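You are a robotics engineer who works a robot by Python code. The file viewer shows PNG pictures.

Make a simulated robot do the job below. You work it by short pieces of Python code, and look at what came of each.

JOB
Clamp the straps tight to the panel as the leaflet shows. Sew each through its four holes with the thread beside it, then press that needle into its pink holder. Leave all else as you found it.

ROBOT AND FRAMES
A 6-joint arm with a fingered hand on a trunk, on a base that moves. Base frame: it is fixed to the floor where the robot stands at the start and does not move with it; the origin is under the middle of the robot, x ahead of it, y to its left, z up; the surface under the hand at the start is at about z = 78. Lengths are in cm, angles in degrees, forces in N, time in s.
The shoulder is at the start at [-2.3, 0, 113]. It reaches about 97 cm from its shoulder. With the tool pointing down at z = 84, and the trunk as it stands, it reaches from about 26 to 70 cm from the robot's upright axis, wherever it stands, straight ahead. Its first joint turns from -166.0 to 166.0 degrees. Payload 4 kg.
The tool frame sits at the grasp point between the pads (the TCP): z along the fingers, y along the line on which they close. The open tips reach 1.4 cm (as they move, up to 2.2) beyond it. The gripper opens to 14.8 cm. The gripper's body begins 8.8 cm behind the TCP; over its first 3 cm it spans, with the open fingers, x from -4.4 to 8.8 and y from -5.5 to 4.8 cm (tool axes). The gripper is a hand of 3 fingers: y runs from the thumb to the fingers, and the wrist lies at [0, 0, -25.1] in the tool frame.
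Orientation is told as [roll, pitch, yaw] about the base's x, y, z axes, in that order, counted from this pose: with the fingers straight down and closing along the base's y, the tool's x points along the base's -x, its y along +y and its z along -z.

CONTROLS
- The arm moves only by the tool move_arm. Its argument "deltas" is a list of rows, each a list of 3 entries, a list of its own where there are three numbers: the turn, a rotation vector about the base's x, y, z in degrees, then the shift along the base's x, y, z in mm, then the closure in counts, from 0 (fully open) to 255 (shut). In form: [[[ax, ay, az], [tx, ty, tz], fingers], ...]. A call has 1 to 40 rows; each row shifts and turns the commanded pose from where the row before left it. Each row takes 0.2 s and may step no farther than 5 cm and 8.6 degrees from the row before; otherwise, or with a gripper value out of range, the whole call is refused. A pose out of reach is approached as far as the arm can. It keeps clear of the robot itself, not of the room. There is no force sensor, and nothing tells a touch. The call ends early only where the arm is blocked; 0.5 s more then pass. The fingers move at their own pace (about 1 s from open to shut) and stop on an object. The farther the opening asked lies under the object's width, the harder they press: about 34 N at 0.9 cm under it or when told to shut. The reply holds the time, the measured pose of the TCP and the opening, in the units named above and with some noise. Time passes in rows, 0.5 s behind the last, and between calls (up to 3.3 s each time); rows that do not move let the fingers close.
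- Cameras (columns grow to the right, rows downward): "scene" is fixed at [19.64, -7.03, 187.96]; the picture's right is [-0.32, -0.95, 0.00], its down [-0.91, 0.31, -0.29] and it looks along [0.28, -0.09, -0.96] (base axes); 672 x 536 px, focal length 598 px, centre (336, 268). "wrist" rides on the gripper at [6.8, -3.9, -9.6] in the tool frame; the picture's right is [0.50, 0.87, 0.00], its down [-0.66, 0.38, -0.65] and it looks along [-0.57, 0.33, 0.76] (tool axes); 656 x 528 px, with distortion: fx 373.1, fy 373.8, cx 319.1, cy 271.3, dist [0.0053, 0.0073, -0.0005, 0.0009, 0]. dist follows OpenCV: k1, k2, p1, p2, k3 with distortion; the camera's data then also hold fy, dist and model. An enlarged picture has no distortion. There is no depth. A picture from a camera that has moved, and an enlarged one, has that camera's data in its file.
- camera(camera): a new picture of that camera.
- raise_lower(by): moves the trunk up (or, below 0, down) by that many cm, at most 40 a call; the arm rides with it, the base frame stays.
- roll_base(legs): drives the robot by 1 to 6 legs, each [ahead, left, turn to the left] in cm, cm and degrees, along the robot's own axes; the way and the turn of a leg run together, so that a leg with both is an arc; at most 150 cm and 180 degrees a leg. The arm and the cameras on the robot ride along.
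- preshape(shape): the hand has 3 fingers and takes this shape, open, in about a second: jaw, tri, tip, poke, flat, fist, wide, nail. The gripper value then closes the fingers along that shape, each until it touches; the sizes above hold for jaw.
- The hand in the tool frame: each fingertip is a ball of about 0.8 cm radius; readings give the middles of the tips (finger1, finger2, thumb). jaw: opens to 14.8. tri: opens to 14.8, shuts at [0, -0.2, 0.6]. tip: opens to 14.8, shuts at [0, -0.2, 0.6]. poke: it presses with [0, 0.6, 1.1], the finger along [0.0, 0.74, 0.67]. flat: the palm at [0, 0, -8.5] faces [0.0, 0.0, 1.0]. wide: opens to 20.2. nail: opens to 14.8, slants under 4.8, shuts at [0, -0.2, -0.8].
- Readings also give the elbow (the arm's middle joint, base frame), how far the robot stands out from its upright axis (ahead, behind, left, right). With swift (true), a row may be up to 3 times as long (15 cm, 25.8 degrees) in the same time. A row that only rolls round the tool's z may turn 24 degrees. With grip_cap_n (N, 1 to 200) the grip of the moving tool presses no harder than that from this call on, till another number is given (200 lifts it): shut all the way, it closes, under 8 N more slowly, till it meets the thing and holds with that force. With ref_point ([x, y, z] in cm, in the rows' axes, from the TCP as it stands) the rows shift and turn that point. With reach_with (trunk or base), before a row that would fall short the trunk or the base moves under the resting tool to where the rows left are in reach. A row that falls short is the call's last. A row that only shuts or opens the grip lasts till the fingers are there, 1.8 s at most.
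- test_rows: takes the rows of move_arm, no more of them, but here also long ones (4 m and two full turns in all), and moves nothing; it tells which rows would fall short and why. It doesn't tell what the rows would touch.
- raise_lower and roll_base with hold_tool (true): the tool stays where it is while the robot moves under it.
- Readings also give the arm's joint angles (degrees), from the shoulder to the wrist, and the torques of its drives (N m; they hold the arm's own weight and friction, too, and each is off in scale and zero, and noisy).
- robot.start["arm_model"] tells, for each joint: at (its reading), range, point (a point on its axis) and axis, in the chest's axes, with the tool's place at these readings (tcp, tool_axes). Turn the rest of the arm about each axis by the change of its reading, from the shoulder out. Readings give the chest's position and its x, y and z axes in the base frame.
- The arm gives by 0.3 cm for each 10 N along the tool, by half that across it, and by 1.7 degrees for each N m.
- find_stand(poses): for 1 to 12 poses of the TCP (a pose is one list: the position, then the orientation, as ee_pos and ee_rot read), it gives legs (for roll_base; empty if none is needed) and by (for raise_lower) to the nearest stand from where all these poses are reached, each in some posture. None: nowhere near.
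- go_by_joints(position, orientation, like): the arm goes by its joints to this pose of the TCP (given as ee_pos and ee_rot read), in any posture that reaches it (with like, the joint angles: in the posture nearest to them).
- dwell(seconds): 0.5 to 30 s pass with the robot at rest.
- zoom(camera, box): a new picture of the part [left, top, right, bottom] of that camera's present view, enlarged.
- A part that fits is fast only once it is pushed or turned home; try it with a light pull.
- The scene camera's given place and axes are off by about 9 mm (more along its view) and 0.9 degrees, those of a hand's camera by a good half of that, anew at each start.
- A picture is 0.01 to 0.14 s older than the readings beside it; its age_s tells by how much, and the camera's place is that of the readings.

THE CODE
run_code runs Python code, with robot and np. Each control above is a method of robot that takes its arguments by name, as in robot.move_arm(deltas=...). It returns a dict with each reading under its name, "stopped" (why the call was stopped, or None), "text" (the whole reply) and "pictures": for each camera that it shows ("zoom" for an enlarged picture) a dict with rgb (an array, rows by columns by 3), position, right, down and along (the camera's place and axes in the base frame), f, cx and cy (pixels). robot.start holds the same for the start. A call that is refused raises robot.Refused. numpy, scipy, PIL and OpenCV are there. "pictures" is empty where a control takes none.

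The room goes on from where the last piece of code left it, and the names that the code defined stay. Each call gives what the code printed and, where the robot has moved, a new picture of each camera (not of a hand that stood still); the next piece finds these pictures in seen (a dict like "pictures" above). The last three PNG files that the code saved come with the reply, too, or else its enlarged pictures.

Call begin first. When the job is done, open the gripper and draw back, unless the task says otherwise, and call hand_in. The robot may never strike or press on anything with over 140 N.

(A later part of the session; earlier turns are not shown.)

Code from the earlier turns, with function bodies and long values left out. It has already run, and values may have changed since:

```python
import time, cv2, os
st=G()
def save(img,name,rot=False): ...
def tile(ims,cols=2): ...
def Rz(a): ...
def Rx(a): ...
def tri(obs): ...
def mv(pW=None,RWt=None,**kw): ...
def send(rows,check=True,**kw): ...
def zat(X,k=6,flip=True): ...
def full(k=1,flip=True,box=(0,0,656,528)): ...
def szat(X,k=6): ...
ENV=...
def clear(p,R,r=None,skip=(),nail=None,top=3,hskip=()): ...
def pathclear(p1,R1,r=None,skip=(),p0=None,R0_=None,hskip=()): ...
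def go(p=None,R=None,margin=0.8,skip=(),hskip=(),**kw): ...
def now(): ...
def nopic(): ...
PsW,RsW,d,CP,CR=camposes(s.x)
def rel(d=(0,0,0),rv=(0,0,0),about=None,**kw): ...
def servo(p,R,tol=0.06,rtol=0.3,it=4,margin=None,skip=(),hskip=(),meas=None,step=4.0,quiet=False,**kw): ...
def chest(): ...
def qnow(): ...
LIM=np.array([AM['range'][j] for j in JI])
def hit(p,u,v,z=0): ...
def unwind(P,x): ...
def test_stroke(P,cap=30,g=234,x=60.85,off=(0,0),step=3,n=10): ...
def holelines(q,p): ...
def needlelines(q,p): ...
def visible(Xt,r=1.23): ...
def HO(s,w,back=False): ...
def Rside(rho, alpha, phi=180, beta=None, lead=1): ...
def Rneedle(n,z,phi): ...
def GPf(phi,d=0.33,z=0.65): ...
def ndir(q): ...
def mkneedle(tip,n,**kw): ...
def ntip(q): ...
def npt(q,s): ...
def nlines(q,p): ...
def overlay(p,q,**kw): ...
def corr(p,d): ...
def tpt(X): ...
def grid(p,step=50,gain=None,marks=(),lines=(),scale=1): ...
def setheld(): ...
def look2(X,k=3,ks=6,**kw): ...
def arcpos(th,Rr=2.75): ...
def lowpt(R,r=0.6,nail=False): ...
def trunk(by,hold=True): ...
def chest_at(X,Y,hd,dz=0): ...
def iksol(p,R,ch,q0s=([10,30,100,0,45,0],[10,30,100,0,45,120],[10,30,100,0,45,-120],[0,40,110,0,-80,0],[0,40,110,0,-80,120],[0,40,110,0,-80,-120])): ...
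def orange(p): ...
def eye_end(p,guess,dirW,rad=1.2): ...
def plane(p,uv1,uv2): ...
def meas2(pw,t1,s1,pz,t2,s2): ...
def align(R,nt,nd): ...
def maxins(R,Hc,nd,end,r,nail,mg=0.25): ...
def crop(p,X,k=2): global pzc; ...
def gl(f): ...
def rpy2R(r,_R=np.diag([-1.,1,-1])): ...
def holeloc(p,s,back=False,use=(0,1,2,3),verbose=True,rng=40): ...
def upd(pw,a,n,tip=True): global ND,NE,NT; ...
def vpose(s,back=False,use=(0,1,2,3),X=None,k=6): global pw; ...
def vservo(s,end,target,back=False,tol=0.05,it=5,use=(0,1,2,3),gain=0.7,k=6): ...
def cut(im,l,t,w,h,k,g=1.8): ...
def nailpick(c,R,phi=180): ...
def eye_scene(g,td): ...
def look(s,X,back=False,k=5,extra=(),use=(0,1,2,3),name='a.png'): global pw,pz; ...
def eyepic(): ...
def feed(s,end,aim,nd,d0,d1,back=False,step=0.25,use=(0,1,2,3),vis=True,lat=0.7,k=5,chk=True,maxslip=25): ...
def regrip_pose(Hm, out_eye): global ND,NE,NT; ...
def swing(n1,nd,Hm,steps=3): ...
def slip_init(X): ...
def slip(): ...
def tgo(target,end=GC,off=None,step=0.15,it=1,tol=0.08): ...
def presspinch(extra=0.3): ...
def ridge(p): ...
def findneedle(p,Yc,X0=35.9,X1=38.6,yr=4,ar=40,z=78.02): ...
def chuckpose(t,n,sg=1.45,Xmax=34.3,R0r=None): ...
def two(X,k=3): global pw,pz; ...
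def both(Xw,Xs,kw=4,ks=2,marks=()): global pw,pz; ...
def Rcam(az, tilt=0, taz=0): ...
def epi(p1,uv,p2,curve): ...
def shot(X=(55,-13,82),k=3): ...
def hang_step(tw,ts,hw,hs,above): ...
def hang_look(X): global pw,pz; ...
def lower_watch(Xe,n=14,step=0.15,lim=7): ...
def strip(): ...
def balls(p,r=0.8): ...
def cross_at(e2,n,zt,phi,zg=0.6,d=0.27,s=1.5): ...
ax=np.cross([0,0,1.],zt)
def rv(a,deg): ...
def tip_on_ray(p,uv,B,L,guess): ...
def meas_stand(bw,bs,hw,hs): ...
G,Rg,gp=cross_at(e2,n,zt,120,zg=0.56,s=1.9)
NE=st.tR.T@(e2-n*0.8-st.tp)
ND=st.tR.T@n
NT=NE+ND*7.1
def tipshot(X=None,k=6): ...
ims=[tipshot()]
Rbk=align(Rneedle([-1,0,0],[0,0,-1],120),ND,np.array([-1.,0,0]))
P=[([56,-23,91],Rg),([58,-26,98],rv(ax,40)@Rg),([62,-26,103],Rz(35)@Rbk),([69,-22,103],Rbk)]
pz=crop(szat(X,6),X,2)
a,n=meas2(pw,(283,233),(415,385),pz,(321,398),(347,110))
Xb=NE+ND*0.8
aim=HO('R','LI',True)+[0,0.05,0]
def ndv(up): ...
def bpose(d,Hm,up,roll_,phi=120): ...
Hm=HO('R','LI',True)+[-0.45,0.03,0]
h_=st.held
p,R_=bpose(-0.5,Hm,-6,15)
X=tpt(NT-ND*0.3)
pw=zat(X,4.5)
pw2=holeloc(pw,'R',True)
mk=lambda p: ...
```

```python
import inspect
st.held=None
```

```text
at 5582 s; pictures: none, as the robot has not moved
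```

```python
now(); print(st.tp.round(2), st.tR.round(2), st.last['joint angles'], st.last['grip_width'])
a=full(); b=szat([66,-10,92],3); nopic()
save(tile([a['rgb'],b['rgb']]),'a.png')
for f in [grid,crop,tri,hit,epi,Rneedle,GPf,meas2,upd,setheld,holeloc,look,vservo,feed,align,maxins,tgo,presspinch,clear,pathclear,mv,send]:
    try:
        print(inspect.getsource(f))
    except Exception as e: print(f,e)
print(ENV)
```

```text
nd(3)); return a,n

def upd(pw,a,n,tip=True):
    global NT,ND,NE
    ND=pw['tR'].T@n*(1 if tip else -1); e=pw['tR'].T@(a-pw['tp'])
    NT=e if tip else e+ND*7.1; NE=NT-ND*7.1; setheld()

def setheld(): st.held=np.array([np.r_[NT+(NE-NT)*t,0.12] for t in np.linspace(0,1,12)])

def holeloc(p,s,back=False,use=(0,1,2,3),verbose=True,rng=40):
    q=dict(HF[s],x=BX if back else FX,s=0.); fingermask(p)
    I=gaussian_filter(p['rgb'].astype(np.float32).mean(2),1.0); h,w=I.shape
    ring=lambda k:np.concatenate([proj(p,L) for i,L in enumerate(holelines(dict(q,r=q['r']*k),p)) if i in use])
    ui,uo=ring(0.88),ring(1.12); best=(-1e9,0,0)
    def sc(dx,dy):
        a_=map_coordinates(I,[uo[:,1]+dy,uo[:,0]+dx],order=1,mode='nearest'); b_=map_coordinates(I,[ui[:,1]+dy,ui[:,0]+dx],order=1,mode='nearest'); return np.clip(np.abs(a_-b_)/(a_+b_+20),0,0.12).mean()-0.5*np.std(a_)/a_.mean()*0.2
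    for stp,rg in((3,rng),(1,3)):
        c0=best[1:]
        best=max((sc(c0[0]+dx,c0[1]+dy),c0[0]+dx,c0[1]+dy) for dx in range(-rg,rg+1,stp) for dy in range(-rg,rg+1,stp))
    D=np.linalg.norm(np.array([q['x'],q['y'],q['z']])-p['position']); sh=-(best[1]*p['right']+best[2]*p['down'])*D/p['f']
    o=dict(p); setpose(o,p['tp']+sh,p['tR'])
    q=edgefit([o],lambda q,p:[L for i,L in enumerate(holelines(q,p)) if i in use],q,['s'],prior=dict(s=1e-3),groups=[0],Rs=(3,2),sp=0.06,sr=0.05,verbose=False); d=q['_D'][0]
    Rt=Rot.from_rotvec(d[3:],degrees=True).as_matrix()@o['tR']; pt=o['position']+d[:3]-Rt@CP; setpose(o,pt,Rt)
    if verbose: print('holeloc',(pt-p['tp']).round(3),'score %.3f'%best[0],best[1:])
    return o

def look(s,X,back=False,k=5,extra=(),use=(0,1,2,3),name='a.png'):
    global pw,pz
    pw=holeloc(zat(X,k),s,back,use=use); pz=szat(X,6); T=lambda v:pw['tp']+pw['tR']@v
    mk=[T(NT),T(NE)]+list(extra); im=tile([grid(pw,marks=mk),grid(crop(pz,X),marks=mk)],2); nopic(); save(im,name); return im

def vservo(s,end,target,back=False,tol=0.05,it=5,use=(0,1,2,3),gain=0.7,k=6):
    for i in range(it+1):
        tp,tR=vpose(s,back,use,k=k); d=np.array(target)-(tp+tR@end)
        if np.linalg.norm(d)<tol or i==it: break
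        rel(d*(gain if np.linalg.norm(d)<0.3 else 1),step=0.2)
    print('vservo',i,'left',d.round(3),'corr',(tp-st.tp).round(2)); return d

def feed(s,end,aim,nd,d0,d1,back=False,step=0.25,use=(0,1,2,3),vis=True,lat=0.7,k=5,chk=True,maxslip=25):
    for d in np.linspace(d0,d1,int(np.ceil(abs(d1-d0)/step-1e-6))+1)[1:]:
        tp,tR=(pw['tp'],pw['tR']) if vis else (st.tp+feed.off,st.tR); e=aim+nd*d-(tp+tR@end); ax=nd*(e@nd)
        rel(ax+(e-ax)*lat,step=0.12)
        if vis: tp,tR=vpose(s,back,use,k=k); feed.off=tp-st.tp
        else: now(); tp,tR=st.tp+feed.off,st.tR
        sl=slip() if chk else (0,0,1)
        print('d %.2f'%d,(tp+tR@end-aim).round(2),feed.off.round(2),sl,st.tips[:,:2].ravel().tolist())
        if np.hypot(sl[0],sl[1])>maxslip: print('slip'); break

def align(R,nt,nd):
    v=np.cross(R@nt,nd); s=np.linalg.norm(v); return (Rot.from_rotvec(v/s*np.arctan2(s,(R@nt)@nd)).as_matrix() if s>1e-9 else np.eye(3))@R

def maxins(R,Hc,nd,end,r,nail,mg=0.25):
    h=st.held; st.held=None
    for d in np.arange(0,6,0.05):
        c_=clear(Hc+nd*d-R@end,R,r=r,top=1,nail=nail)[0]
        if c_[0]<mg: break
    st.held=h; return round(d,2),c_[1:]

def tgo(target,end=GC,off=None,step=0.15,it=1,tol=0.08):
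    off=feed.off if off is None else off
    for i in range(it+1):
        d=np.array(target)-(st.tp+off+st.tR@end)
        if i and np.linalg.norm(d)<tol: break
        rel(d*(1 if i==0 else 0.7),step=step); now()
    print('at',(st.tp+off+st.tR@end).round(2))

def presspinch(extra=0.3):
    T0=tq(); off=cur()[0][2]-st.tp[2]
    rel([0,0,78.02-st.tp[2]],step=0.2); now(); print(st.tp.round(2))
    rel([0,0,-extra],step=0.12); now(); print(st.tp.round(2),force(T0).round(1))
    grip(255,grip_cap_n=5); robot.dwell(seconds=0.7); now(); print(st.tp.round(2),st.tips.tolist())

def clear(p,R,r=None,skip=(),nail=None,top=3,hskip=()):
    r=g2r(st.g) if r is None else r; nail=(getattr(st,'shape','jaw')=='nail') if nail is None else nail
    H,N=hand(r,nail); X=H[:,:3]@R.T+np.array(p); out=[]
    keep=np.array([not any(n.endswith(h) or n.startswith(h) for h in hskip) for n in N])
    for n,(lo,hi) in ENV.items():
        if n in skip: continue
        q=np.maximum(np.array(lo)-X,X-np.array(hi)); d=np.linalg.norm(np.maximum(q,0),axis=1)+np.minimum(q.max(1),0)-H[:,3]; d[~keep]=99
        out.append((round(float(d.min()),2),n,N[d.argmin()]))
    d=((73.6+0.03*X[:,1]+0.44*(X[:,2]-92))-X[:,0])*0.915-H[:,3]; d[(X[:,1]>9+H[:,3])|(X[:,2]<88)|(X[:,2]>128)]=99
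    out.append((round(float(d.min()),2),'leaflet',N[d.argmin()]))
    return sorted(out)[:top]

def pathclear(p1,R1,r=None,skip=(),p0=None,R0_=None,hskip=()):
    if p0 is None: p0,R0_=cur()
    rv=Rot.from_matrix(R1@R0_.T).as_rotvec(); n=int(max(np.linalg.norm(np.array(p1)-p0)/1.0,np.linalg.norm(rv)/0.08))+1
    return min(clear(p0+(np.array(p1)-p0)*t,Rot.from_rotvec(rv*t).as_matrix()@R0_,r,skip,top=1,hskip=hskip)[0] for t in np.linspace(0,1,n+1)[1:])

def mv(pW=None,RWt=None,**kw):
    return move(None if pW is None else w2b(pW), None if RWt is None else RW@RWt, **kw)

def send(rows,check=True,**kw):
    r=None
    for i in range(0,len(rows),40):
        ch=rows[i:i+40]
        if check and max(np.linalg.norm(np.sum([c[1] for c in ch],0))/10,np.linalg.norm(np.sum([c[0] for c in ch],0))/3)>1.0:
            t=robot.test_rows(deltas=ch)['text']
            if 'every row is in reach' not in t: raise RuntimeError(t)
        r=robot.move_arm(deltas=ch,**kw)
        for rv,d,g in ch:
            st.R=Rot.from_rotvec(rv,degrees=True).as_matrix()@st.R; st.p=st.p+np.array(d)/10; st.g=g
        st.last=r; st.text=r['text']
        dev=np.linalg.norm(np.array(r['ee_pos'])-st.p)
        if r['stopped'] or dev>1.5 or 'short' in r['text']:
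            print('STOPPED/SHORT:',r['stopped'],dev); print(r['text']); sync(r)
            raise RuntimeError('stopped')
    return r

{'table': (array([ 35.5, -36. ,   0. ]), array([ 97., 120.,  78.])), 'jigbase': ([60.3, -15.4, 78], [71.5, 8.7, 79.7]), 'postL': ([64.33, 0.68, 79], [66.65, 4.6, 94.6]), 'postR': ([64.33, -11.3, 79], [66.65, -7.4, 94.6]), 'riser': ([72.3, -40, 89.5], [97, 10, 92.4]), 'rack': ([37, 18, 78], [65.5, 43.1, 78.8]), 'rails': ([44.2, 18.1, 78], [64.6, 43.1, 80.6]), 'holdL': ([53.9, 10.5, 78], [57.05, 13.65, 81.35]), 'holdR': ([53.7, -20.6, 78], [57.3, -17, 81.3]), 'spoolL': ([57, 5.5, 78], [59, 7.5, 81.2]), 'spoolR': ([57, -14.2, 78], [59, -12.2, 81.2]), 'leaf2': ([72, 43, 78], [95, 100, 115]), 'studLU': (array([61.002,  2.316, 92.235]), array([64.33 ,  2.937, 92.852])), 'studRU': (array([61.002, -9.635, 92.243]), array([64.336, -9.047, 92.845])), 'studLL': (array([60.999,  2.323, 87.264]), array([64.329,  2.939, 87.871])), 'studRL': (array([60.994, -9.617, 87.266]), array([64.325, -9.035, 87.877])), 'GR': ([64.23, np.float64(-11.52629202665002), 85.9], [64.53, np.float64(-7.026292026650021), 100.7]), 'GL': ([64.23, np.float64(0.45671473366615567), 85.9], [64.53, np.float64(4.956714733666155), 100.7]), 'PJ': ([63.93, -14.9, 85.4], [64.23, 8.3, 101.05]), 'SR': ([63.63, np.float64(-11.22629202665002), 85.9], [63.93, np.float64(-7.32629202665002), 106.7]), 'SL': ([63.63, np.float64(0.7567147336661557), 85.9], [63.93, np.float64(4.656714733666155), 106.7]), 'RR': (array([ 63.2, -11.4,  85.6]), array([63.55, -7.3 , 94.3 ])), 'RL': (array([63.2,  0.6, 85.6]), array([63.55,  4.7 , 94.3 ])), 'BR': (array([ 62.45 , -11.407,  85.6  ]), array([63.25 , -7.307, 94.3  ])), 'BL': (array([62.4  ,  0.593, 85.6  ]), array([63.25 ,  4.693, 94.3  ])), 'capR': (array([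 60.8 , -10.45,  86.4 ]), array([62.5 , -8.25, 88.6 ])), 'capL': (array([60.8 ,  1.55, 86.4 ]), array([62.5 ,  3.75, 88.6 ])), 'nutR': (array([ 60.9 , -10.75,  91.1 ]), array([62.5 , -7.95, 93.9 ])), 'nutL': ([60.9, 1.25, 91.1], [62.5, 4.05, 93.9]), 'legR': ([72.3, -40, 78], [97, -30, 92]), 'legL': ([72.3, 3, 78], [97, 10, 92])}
at 5587 s; pictures: scene, wrist, z.png, a.png
```

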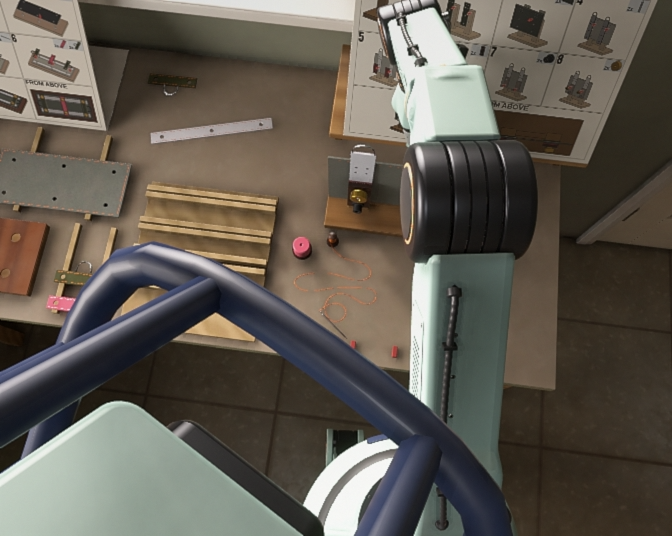

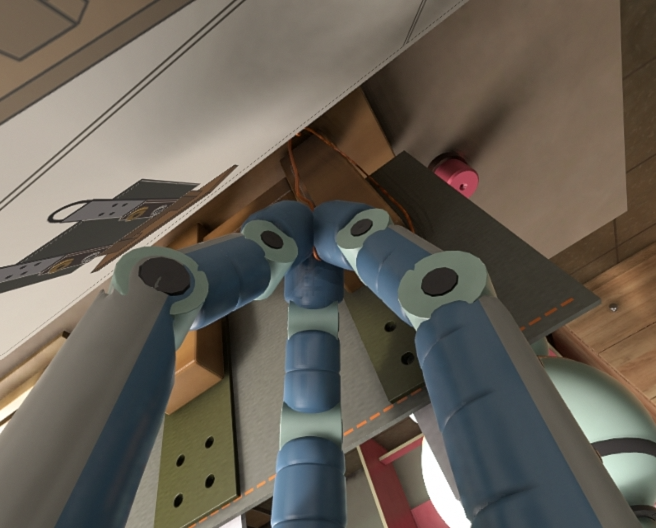

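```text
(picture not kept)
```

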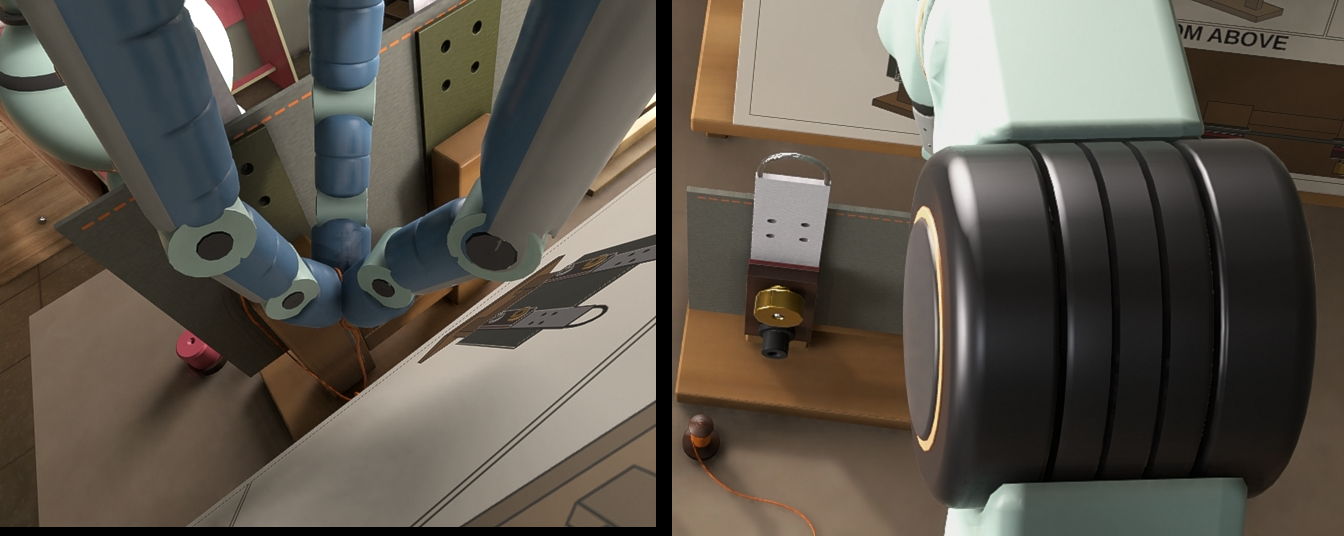

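```python
print(st.tp.round(2), st.tR.round(2), st.last['joint angles'], st.last['grip_width'], st.tips)
a=zat(st.tp+np.array([0,0,-1.0]),4); b=zat([69.5,-9,86],4); nopic()
save(tile([grid(a,gain=1.6),grid(b,gain=1.6)]),'a.png')
```

```text
[70.41 -7.85 98.33] [[ 0.47 -0.88 -0.07]
 [-0.86 -0.44 -0.25]
 [ 0.19  0.18 -0.97]] [-7.3, 39.7, 0.0, 80.0, -16.4, 62.2, 170.2] 0.02 [[ 0.51  0.34  0.88]
 [-0.46  0.38  0.79]
 [-0.04 -0.61  0.79]]
at 5590 s; pictures: z.png, a.png
```

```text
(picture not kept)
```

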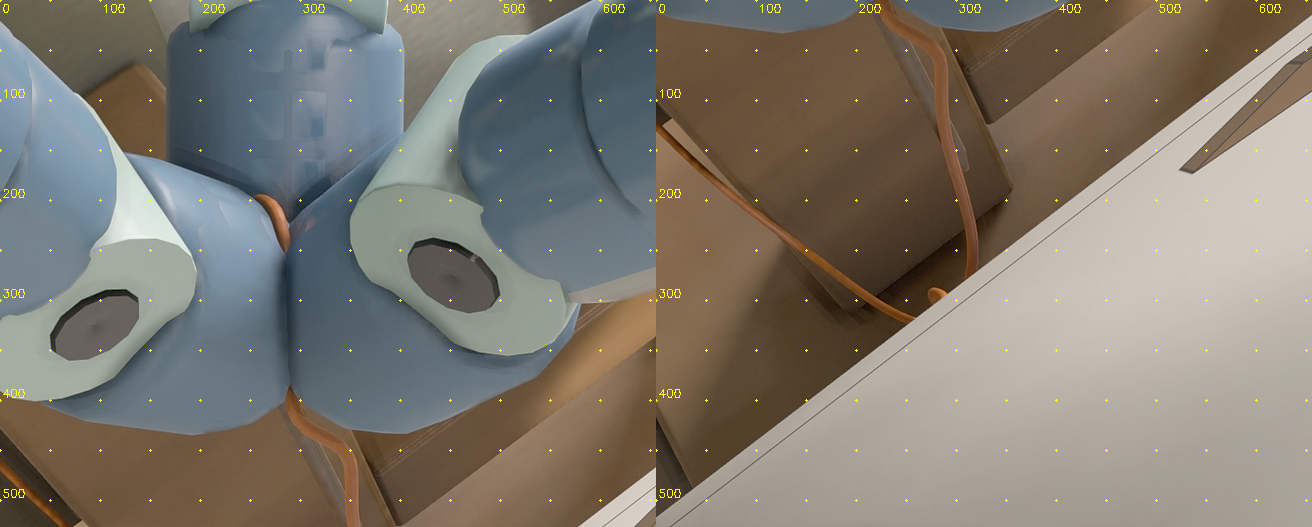

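```python
a=zat(st.tp+np.array([0,0,-3.5]),6); nopic()
save(grid(a,gain=2.0,scale=1.5),'a.png')
```

```text
at 5594 s; pictures: z.png, a.png
```

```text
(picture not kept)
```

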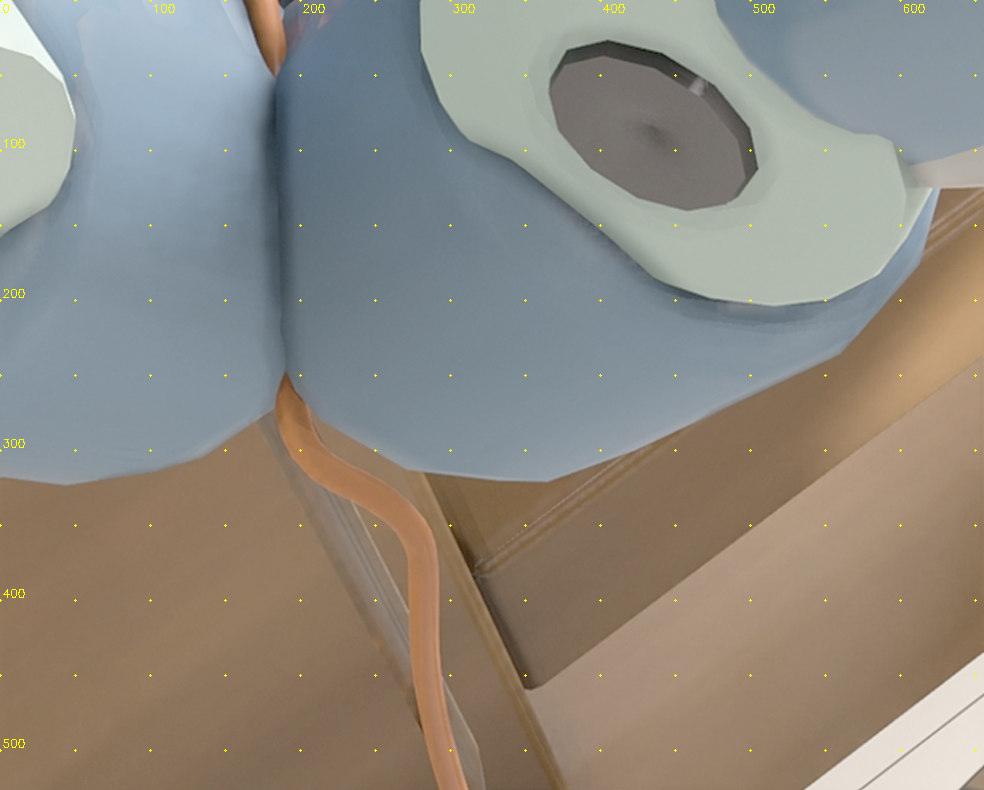

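```python
print(LIM)
go([69.6,-9,104],step=1.0,margin=0.3,quiet=True); now()
go([69.0,-19.5,104],step=1.2,margin=0.3,quiet=True); now()
go([62,-20.5,102],Rcam(10,0,0),step=1.2,astep=4,margin=0.5,quiet=True); now()
go([55.4,-18.9,96],Rcam(60,0,0),step=1.0,astep=4,margin=0.5,quiet=True); robot.dwell(seconds=1.5); now()
print(st.tp.round(2),st.last['joint angles'],st.tips)
X=st.tp+[0,0,-7]
pw=zat(X,2.5); pz=szat(X,4); nopic(); save(tile([grid(pw,gain=1.3),grid(pz,gain=1.3)]),'a.png')
```

```text
[[-164.  164.]
 [ -84.  118.]
 [   2.  147.]
 [-164.  164.]
 [-115.  115.]
 [-172.  172.]]
[ 55.18 -19.3   95.77] [13.4, 21.5, 0.0, 119.0, 2.4, 34.1, 47.2] [[ 0.51  0.34  0.88]
 [-0.46  0.38  0.79]
 [-0.04 -0.61  0.79]]
at 5611 s; pictures: scene, wrist, z.png, a.png
```

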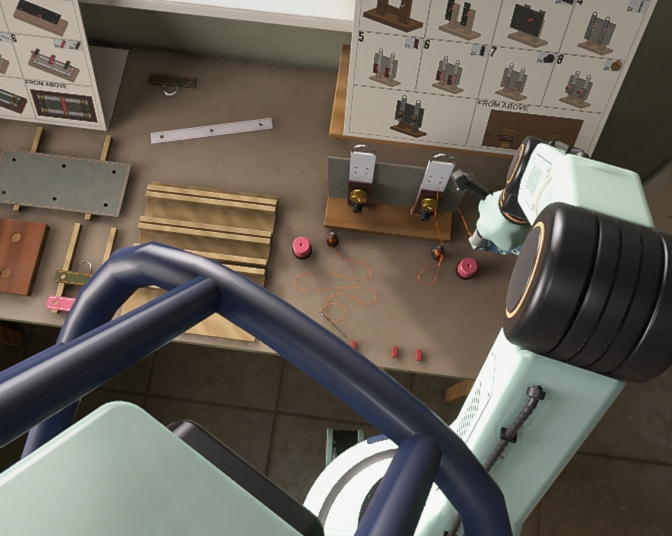

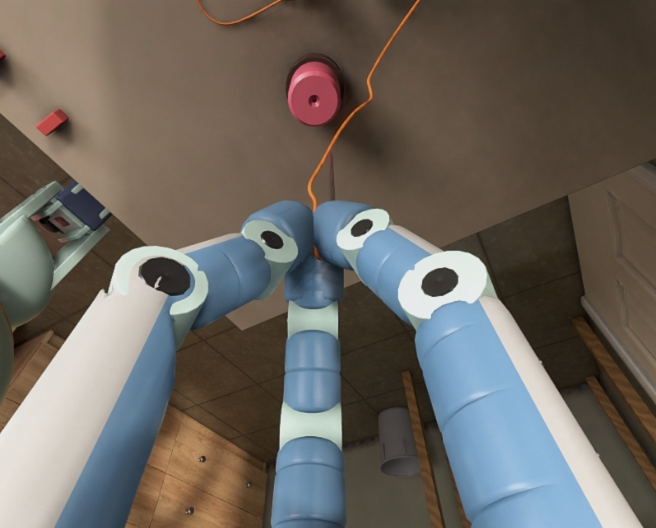

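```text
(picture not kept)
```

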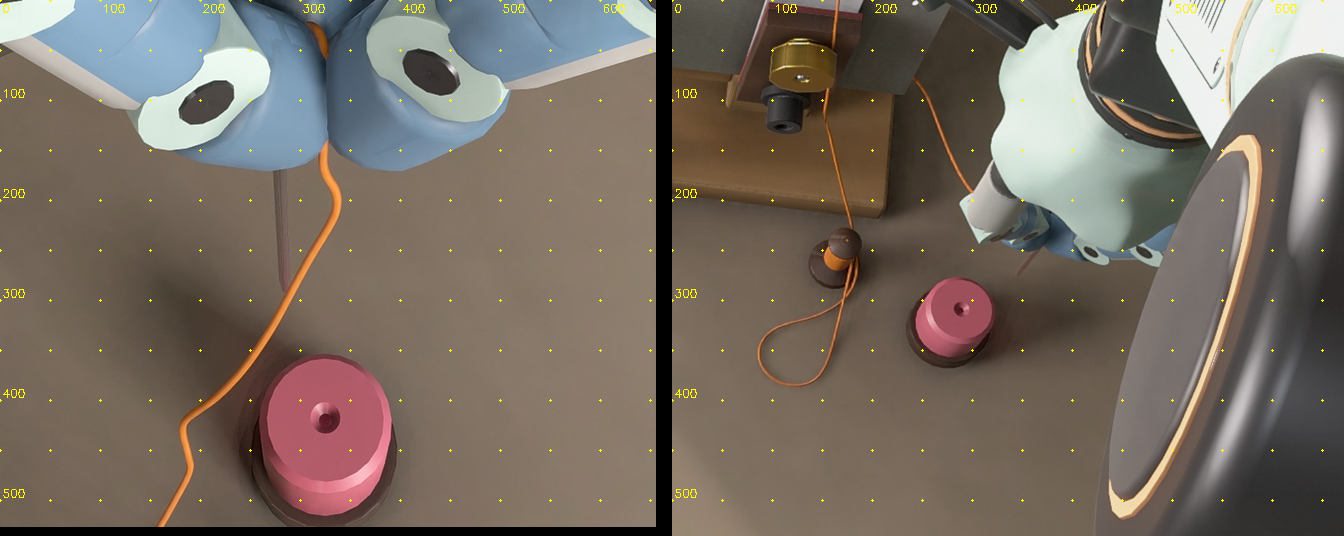

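```python
h=hang_step((285,292),(345,275),(325,417),(289,309),1.0); hang_look(h+[0,0,0.5])
```

```text
tip [ 55.68 -20.14  86.49] [0.061, 0.061] hole [ 55.41 -18.81  81.6 ] [0.03, 0.03] d [-0.27  1.33 -4.89] tip-TCP [ 0.5  -0.85 -9.28]
at 5622 s; pictures: scene, wrist, z.png, a.png
```

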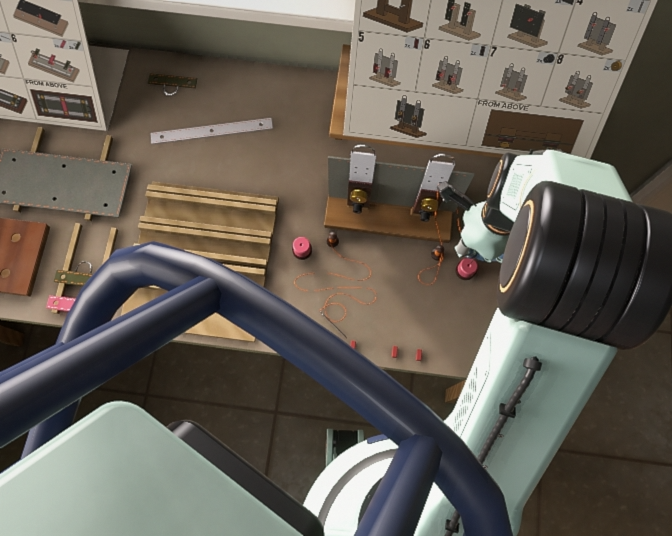

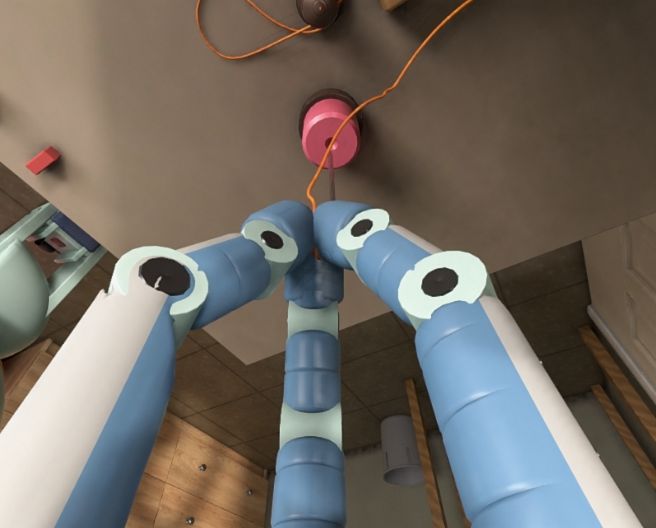

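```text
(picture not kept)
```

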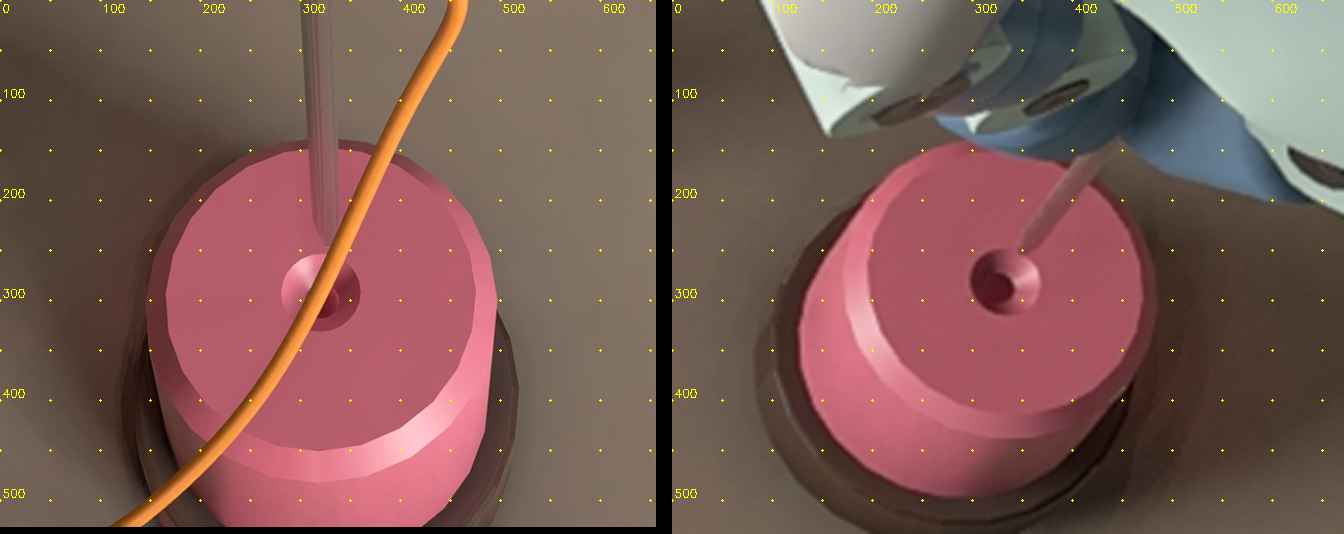

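```python
h=hang_step((326,246),(344,253),(320,292),(334,282),0.15); hang_look(h+[0,0,0.5])
```

```text
tip [ 55.43 -18.76  82.59] [0.015, 0.015] hole [ 55.47 -18.88  81.44] [0.013, 0.013] d [ 0.04 -0.12 -1.15] tip-TCP [ 0.49 -0.8  -9.35]
at 5629 s; pictures: scene, wrist, z.png, a.png
```

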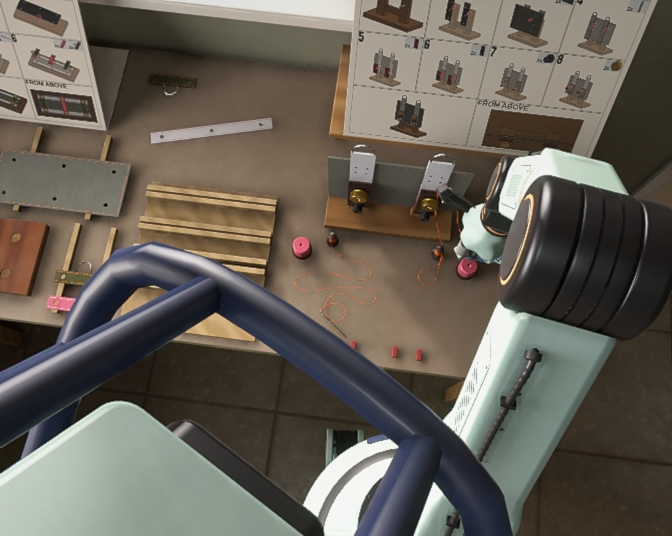

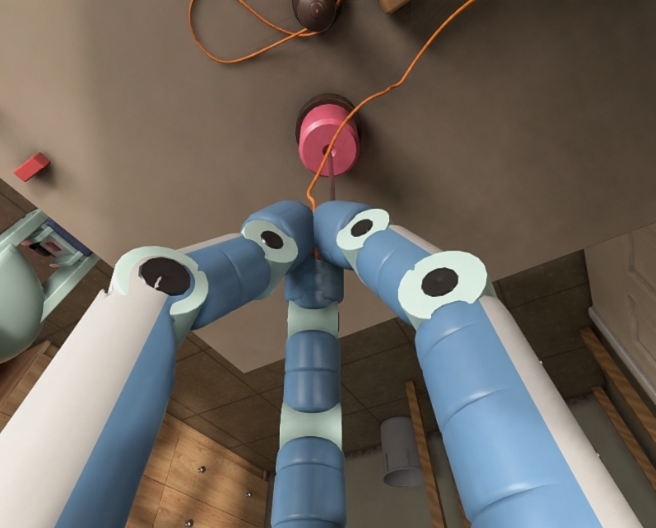

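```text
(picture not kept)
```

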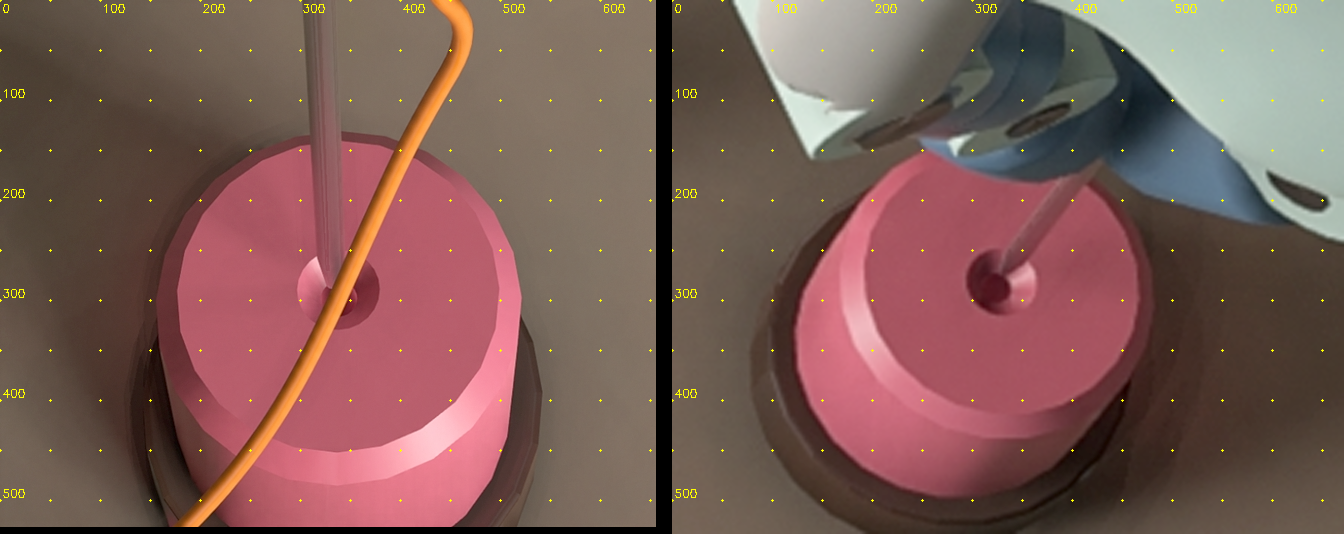

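```python
t,er=tri([(pw,332,293),(pz,328,273)]); hh,er=tri([(pw,338,289),(pz,330,282)]); print(t.round(2),hh.round(2))
d=hh-t; rel([d[0]*0.8,d[1]*0.8,0],step=0.1); rel([0,0,d[2]-1.05],step=0.12); robot.dwell(seconds=0.7); now(); print(st.tp.round(2)); hang_look(h+[0,0,0.5])
```

```text
[ 55.5 -18.8  81.6] [ 55.43 -18.84  81.54]
[ 54.89 -18.04  89.75]
at 5636 s; pictures: scene, wrist, z.png, a.png
```

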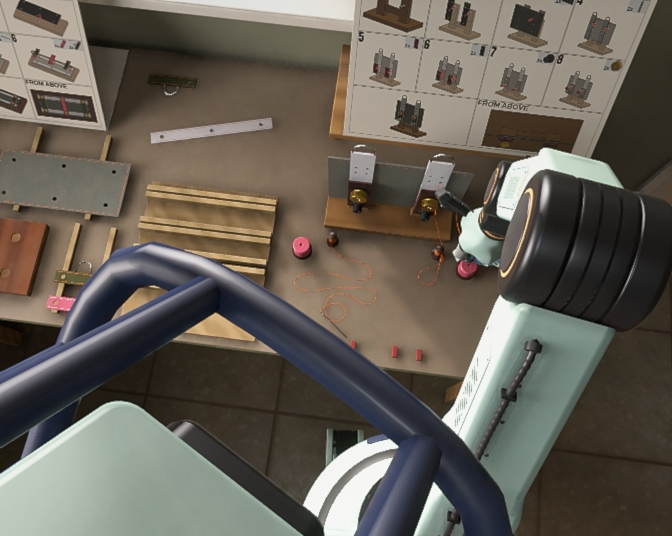

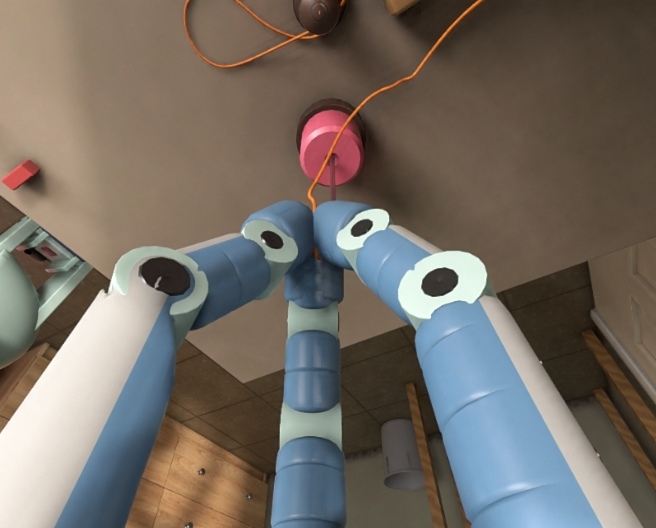

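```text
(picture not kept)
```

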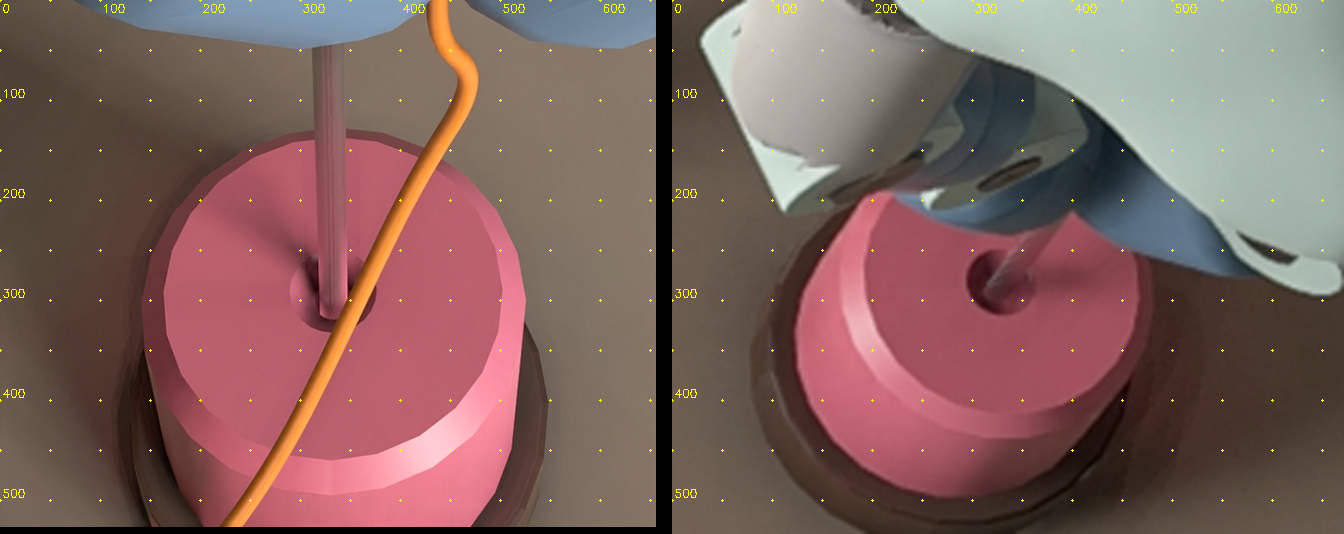

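```python
send([[[0,0,0],[0,0,0],g] for g in (250,245,240,235,230,222,214,206,200)]); robot.dwell(seconds=1.0); now()
X=np.array([55.4,-18.8,85.5]); pw=zat(X,3); pz=crop(szat(X,6),X,2); nopic(); save(tile([grid(pw,gain=1.3),grid(pz,gain=1.3)]),'a.png')
```

```text
at 5646 s; pictures: scene, wrist, z.png, a.png
```

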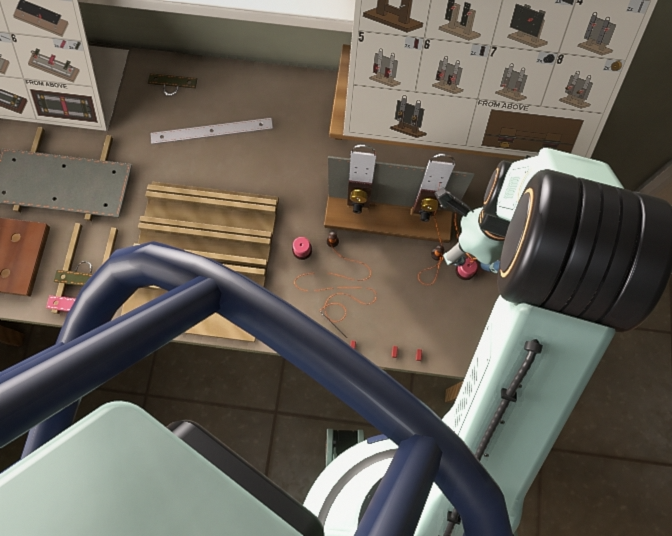

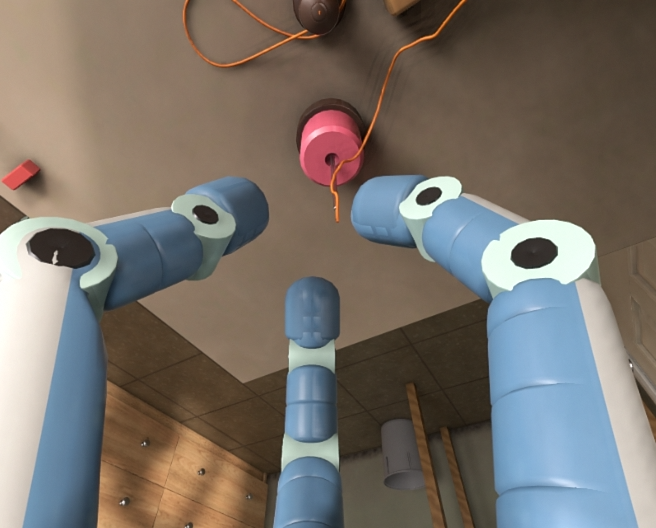

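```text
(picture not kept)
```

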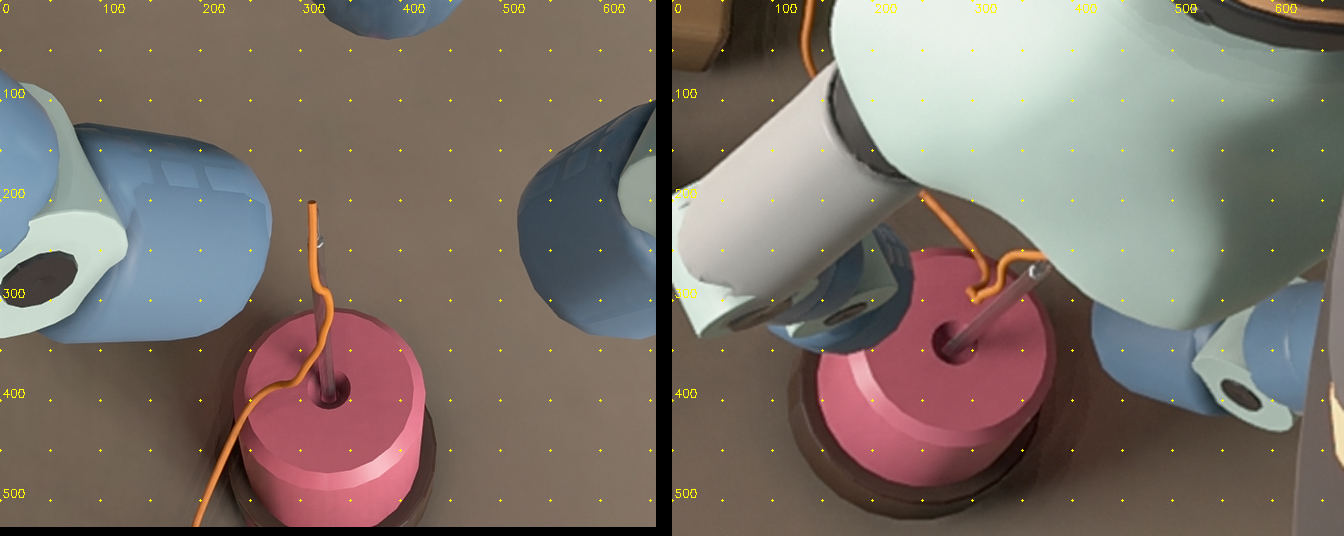

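```python
rel([0,0,6],step=1.0); now()
PM={120:300,180:180,240:60,300:300,0:180,60:60}
def sidepose(H,d,rho,phi,s,yaw=0,pitch=0):
    n=Rz(yaw)@ndv(pitch); z=Rz(yaw)@np.array([0,np.sin(np.radians(rho)),-np.cos(np.radians(rho))]); z=z-n*(z@n)
    R=Rneedle(n,z,phi); g_=GPf(PM[phi],0.27,0.56)
    return H+np.array([-0.45,0,0])+n*(d-0.45-(7.1-s))-R@g_,R
for hole in('LI','UO'):
  H=HO('R',hole,back=True)
  for rho in(45,60,75,90):
    for phi in(0,60,120,180,240,300):
        out=[]
        for d in(-1.0,0,1.7,2.5):
            p,R=sidepose(H,d,rho,phi,2.0); out.append(clear(p,R,r=1.07,top=1,nail=False)[0])
        cam=(R@CP).round(1)
        if min(o[0] for o in out[:3])>-0.3: print(hole,rho,phi,cam,out)
```

```text
UO 60 0 [-6.6 -9.7  1.6] [(2.53, 'leaflet', 'palm'), (1.72, 'SR', 'f11'), (0.55, 'SR', 'f11'), (0.0, 'SR', 'f11')]
UO 60 240 [ 0.3 -4.2 11.1] [(2.53, 'leaflet', 'palm'), (1.72, 'SR', 'th1'), (0.55, 'SR', 'th1'), (0.0, 'SR', 'th1')]
UO 75 0 [-6.6 -9.8 -0.9] [(1.17, 'leaflet', 'wrist'), (1.57, 'PJ', 'f11'), (0.43, 'PJ', 'f11'), (-0.08, 'PJ', 'f11')]
UO 75 240 [ 0.3 -6.9  9.6] [(1.17, 'leaflet', 'wrist'), (1.57, 'PJ', 'th1'), (0.43, 'PJ', 'th1'), (-0.08, 'PJ', 'th1')]
at 5651 s; pictures: scene, wrist
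```

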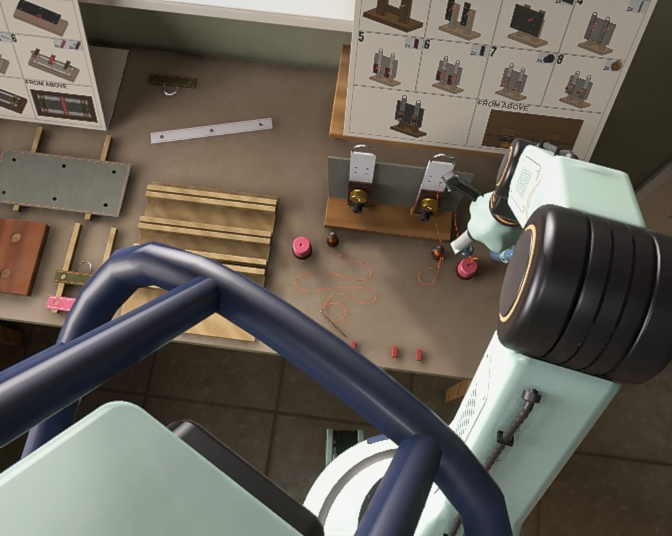

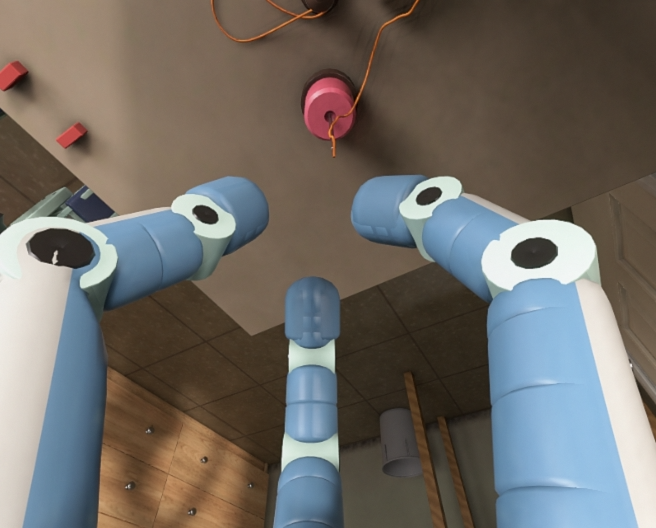

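```python
for hole in('LI','UO'):
  H=HO('R',hole,back=True)
  for rho in(45,60,70,80):
    for phi,s,yaw in((240,1.5,0),(240,1.7,0),(240,1.7,5),(60,1.7,0),(120,1.7,0)):
        out=[]
        for d in(-0.7,1.0,1.7):
            p,R=sidepose(H,d,rho,phi,s,yaw); out.append(clear(p,R,r=1.07,top=1,nail=False)[0])
        print(hole,rho,phi,s,yaw,out)
```

```text
LI 45 240 1.5 0 [(2.2, 'leaflet', 'f11'), (0.64, 'SR', 'th1'), (-0.06, 'SR', 'th1')]
LI 45 240 1.7 0 [(2.07, 'GR', 'th1'), (0.44, 'SR', 'th1'), (-0.26, 'SR', 'th1')]
LI 45 240 1.7 5 [(2.17, 'GR', 'th1'), (0.57, 'SR', 'th1'), (-0.13, 'SR', 'th1')]
LI 45 60 1.7 0 [(0.93, 'leaflet', 'th1'), (0.14, 'PJ', 'f11'), (-0.56, 'PJ', 'f11')]
LI 45 120 1.7 0 [(-2.19, 'leaflet', 'cam'), (-0.63, 'leaflet', 'cam'), (-0.26, 'SR', 'f21')]
LI 60 240 1.5 0 [(1.68, 'leaflet', 'palm'), (0.57, 'PJ', 'th1'), (-0.06, 'SR', 'th1')]
LI 60 240 1.7 0 [(1.8, 'GR', 'th1'), (0.41, 'GR', 'th1'), (-0.26, 'SR', 'th1')]
LI 60 240 1.7 5 [(1.18, 'leaflet', 'palm'), (0.59, 'GR', 'th1'), (-0.03, 'SR', 'th1')]
LI 60 60 1.7 0 [(0.39, 'leaflet', 'th1'), (0.14, 'PJ', 'f11'), (-0.56, 'PJ', 'f11')]
LI 60 120 1.7 0 [(-3.44, 'leaflet', 'cam'), (-1.88, 'leaflet', 'cam'), (-1.24, 'leaflet', 'cam')]
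LI 70 240 1.5 0 [(0.99, 'leaflet', 'palm'), (0.25, 'GR', 'th1'), (-0.3, 'PJ', 'th1')]
LI 70 240 1.7 0 [(1.17, 'leaflet', 'palm'), (0.09, 'GR', 'th1'), (-0.47, 'PJ', 'th1')]
LI 70 240 1.7 5 [(-0.34, 'leaflet', 'wrist'), (0.31, 'GR', 'th1'), (-0.21, 'PJ', 'th1')]
LI 70 60 1.7 0 [(-0.19, 'riser', 'cam'), (0.14, 'PJ', 'f11'), (-0.56, 'PJ', 'f11')]
LI 70 120 1.7 0 [(-4.29, 'leaflet', 'cam'), (-2.74, 'leaflet', 'cam'), (-2.1, 'leaflet', 'cam')]
LI 80 240 1.5 0 [(-0.44, 'leaflet', 'wrist'), (0.34, 'PJ', 'th1'), (-0.36, 'PJ', 'th1')]
LI 80 240 1.7 0 [(-0.25, 'leaflet', 'wrist'), (0.14, 'PJ', 'th1'), (-0.56, 'PJ', 'th1')]
LI 80 240 1.7 5 [(-2.05, 'leaflet', 'wrist'), (-0.5, 'leaflet', 'wrist'), (-0.21, 'PJ', 'th1')]
LI 80 60 1.7 0 [(-0.47, 'leaflet', 'wrist'), (0.14, 'PJ', 'f11'), (-0.56, 'PJ', 'f11')]
LI 80 120 1.7 0 [(-5.15, 'leaflet', 'cam'), (-3.59, 'leaflet', 'cam'), (-2.95, 'leaflet', 'cam')]
UO 45 240 1.5 0 [(2.37, 'SR', 'th1'), (0.7, 'SR', 'th1'), (0.04, 'SR', 'th1')]
UO 45 240 1.7 0 [(2.17, 'SR', 'th1'), (0.51, 'SR', 'th1'), (-0.13, 'SR', 'th1')]
UO 45 240 1.7 5 [(2.26, 'SR', 'th1'), (0.6, 'SR', 'th1'), (-0.04, 'SR', 'th1')]
UO 45 60 1.7 0 [(1.6, 'leaflet', 'th1'), (0.15, 'PJ', 'f11'), (-0.53, 'PJ', 'f11')]
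UO 45 120 1.7 0 [(-1.52, 'leaflet', 'cam'), (0.04, 'leaflet', 'cam'), (-0.13, 'SR', 'f21')]
UO 60 240 1.5 0 [(2.35, 'leaflet', 'palm'), (1.35, 'SR', 'th1'), (0.88, 'SR', 'th1')]
UO 60 240 1.7 0 [(2.53, 'leaflet', 'palm'), (1.22, 'SR', 'th1'), (0.75, 'SR', 'th1')]
UO 60 240 1.7 5 [(1.86, 'leaflet', 'palm'), (1.29, 'SR', 'th1'), (0.82, 'SR', 'th1')]
UO 60 60 1.7 0 [(1.07, 'leaflet', 'th1'), (0.2, 'PJ', 'f11'), (-0.41, 'PJ', 'f11')]
UO 60 120 1.7 0 [(-2.76, 'leaflet', 'cam'), (-1.2, 'leaflet', 'cam'), (-0.56, 'leaflet', 'cam')]
UO 70 240 1.5 0 [(1.66, 'leaflet', 'palm'), (1.43, 'PJ', 'th1'), (0.93, 'PJ', 'th1')]
UO 70 240 1.7 0 [(1.85, 'leaflet', 'palm'), (1.3, 'PJ', 'th1'), (0.8, 'PJ', 'th1')]
UO 70 240 1.7 5 [(0.34, 'leaflet', 'wrist'), (1.47, 'PJ', 'th1'), (0.95, 'PJ', 'th1')]
UO 70 60 1.7 0 [(0.71, 'leaflet', 'th1'), (0.18, 'PJ', 'f11'), (-0.44, 'PJ', 'f11')]
UO 70 120 1.7 0 [(-3.62, 'leaflet', 'cam'), (-2.06, 'leaflet', 'cam'), (-1.42, 'leaflet', 'cam')]
UO 80 240 1.5 0 [(0.24, 'leaflet', 'wrist'), (0.99, 'PJ', 'th1'), (0.55, 'PJ', 'th1')]
UO 80 240 1.7 0 [(0.42, 'leaflet', 'wrist'), (0.86, 'PJ', 'th1'), (0.43, 'PJ', 'th1')]
UO 80 240 1.7 5 [(-1.37, 'leaflet', 'wrist'), (0.17, 'leaflet', 'wrist'), (0.61, 'PJ', 'th1')]
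UO 80 60 1.7 0 [(-0.38, 'riser', 'cam'), (0.15, 'PJ', 'f11'), (-0.54, 'PJ', 'f11')]
UO 80 120 1.7 0 [(-4.47, 'leaflet', 'cam'), (-2.91, 'leaflet', 'cam'), (-2.27, 'leaflet', 'cam')]
at 5651 s; pictures: none, as the robot has not moved
```

```python
H=HO('R','LI',back=True)
for rho,yaw in((75,0),(80,-3),(85,-5),(90,-7),(80,-5),(75,-3)):
    out=[]
    for d,pit in((-0.7,0),(0,0),(1.0,5),(1.4,10),(1.7,13)):
        p,R=sidepose(H,d,rho,240,1.6,yaw,pit); out.append(clear(p,R,r=1.07,top=1,nail=False)[0])
    print(rho,yaw,out)
zt=np.array([np.cos(np.radians(62)),np.sin(np.radians(62)),0])
e2=np.array([55.45,-18.95,85.4]); n=np.array([0,0,-1.])
G,Rp,g_=cross_at(e2,n,zt,240,zg=0.56,s=1.6); pp=G-Rp@g_
print(pp,clear(pp,Rp,r=1.9,nail=False)); ch=chest()
print(iksol(pp,Rp,ch))
pe,Re=sidepose(H,-0.7,80,240,1.6,-3); print(pe,iksol(pe,Re,ch)); print(qnow())
```

```text
75 0 [(0.4, 'leaflet', 'wrist'), (1.04, 'leaflet', 'wrist'), (0.38, 'GR', 'th1'), (0.28, 'GR', 'th1'), (0.18, 'GR', 'th1')]
80 -3 [(0.67, 'leaflet', 'wrist'), (0.99, 'GR', 'th1'), (0.3, 'PJ', 'th1'), (0.16, 'PJ', 'th1'), (0.02, 'PJ', 'th1')]
85 -5 [(0.62, 'leaflet', 'wrist'), (0.86, 'PJ', 'th1'), (0.1, 'PJ', 'th1'), (-0.07, 'PJ', 'th1'), (-0.23, 'PJ', 'th1')]
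90 -7 [(0.57, 'leaflet', 'wrist'), (0.68, 'PJ', 'th1'), (-0.11, 'PJ', 'th1'), (-0.31, 'PJ', 'th1'), (-0.49, 'PJ', 'th1')]
80 -5 [(1.19, 'leaflet', 'palm'), (0.88, 'PJ', 'th1'), (0.16, 'PJ', 'th1'), (0.02, 'PJ', 'th1'), (-0.13, 'PJ', 'th1')]
75 -3 [(1.2, 'leaflet', 'palm'), (0.9, 'GR', 'th1'), (0.25, 'GR', 'th1'), (0.16, 'GR', 'th1'), (0.06, 'GR', 'th1')]
[ 54.949 -19.318  84.6  ] [(0.06, 'holdR', 'thtip'), (0.86, 'table', 'wrist'), (4.2, 'spoolR', 'thtip')]
[([45.0, 75.0, 99.0, 76.0, 94.0, -149.0], 21), ([45.0, 75.0, 99.0, -104.0, -94.0, 31.0], 21)]
[70.694 -9.228 97.89 ] [([24.0, 62.0, 74.0, 71.0, 95.0, -24.0], 20), ([24.0, 62.0, 74.0, -109.0, -95.0, 156.0], 16)]
[ 11.8  20.9 120.2   2.1  33.5  49. ]
at 5651 s; pictures: none, as the robot has not moved
```

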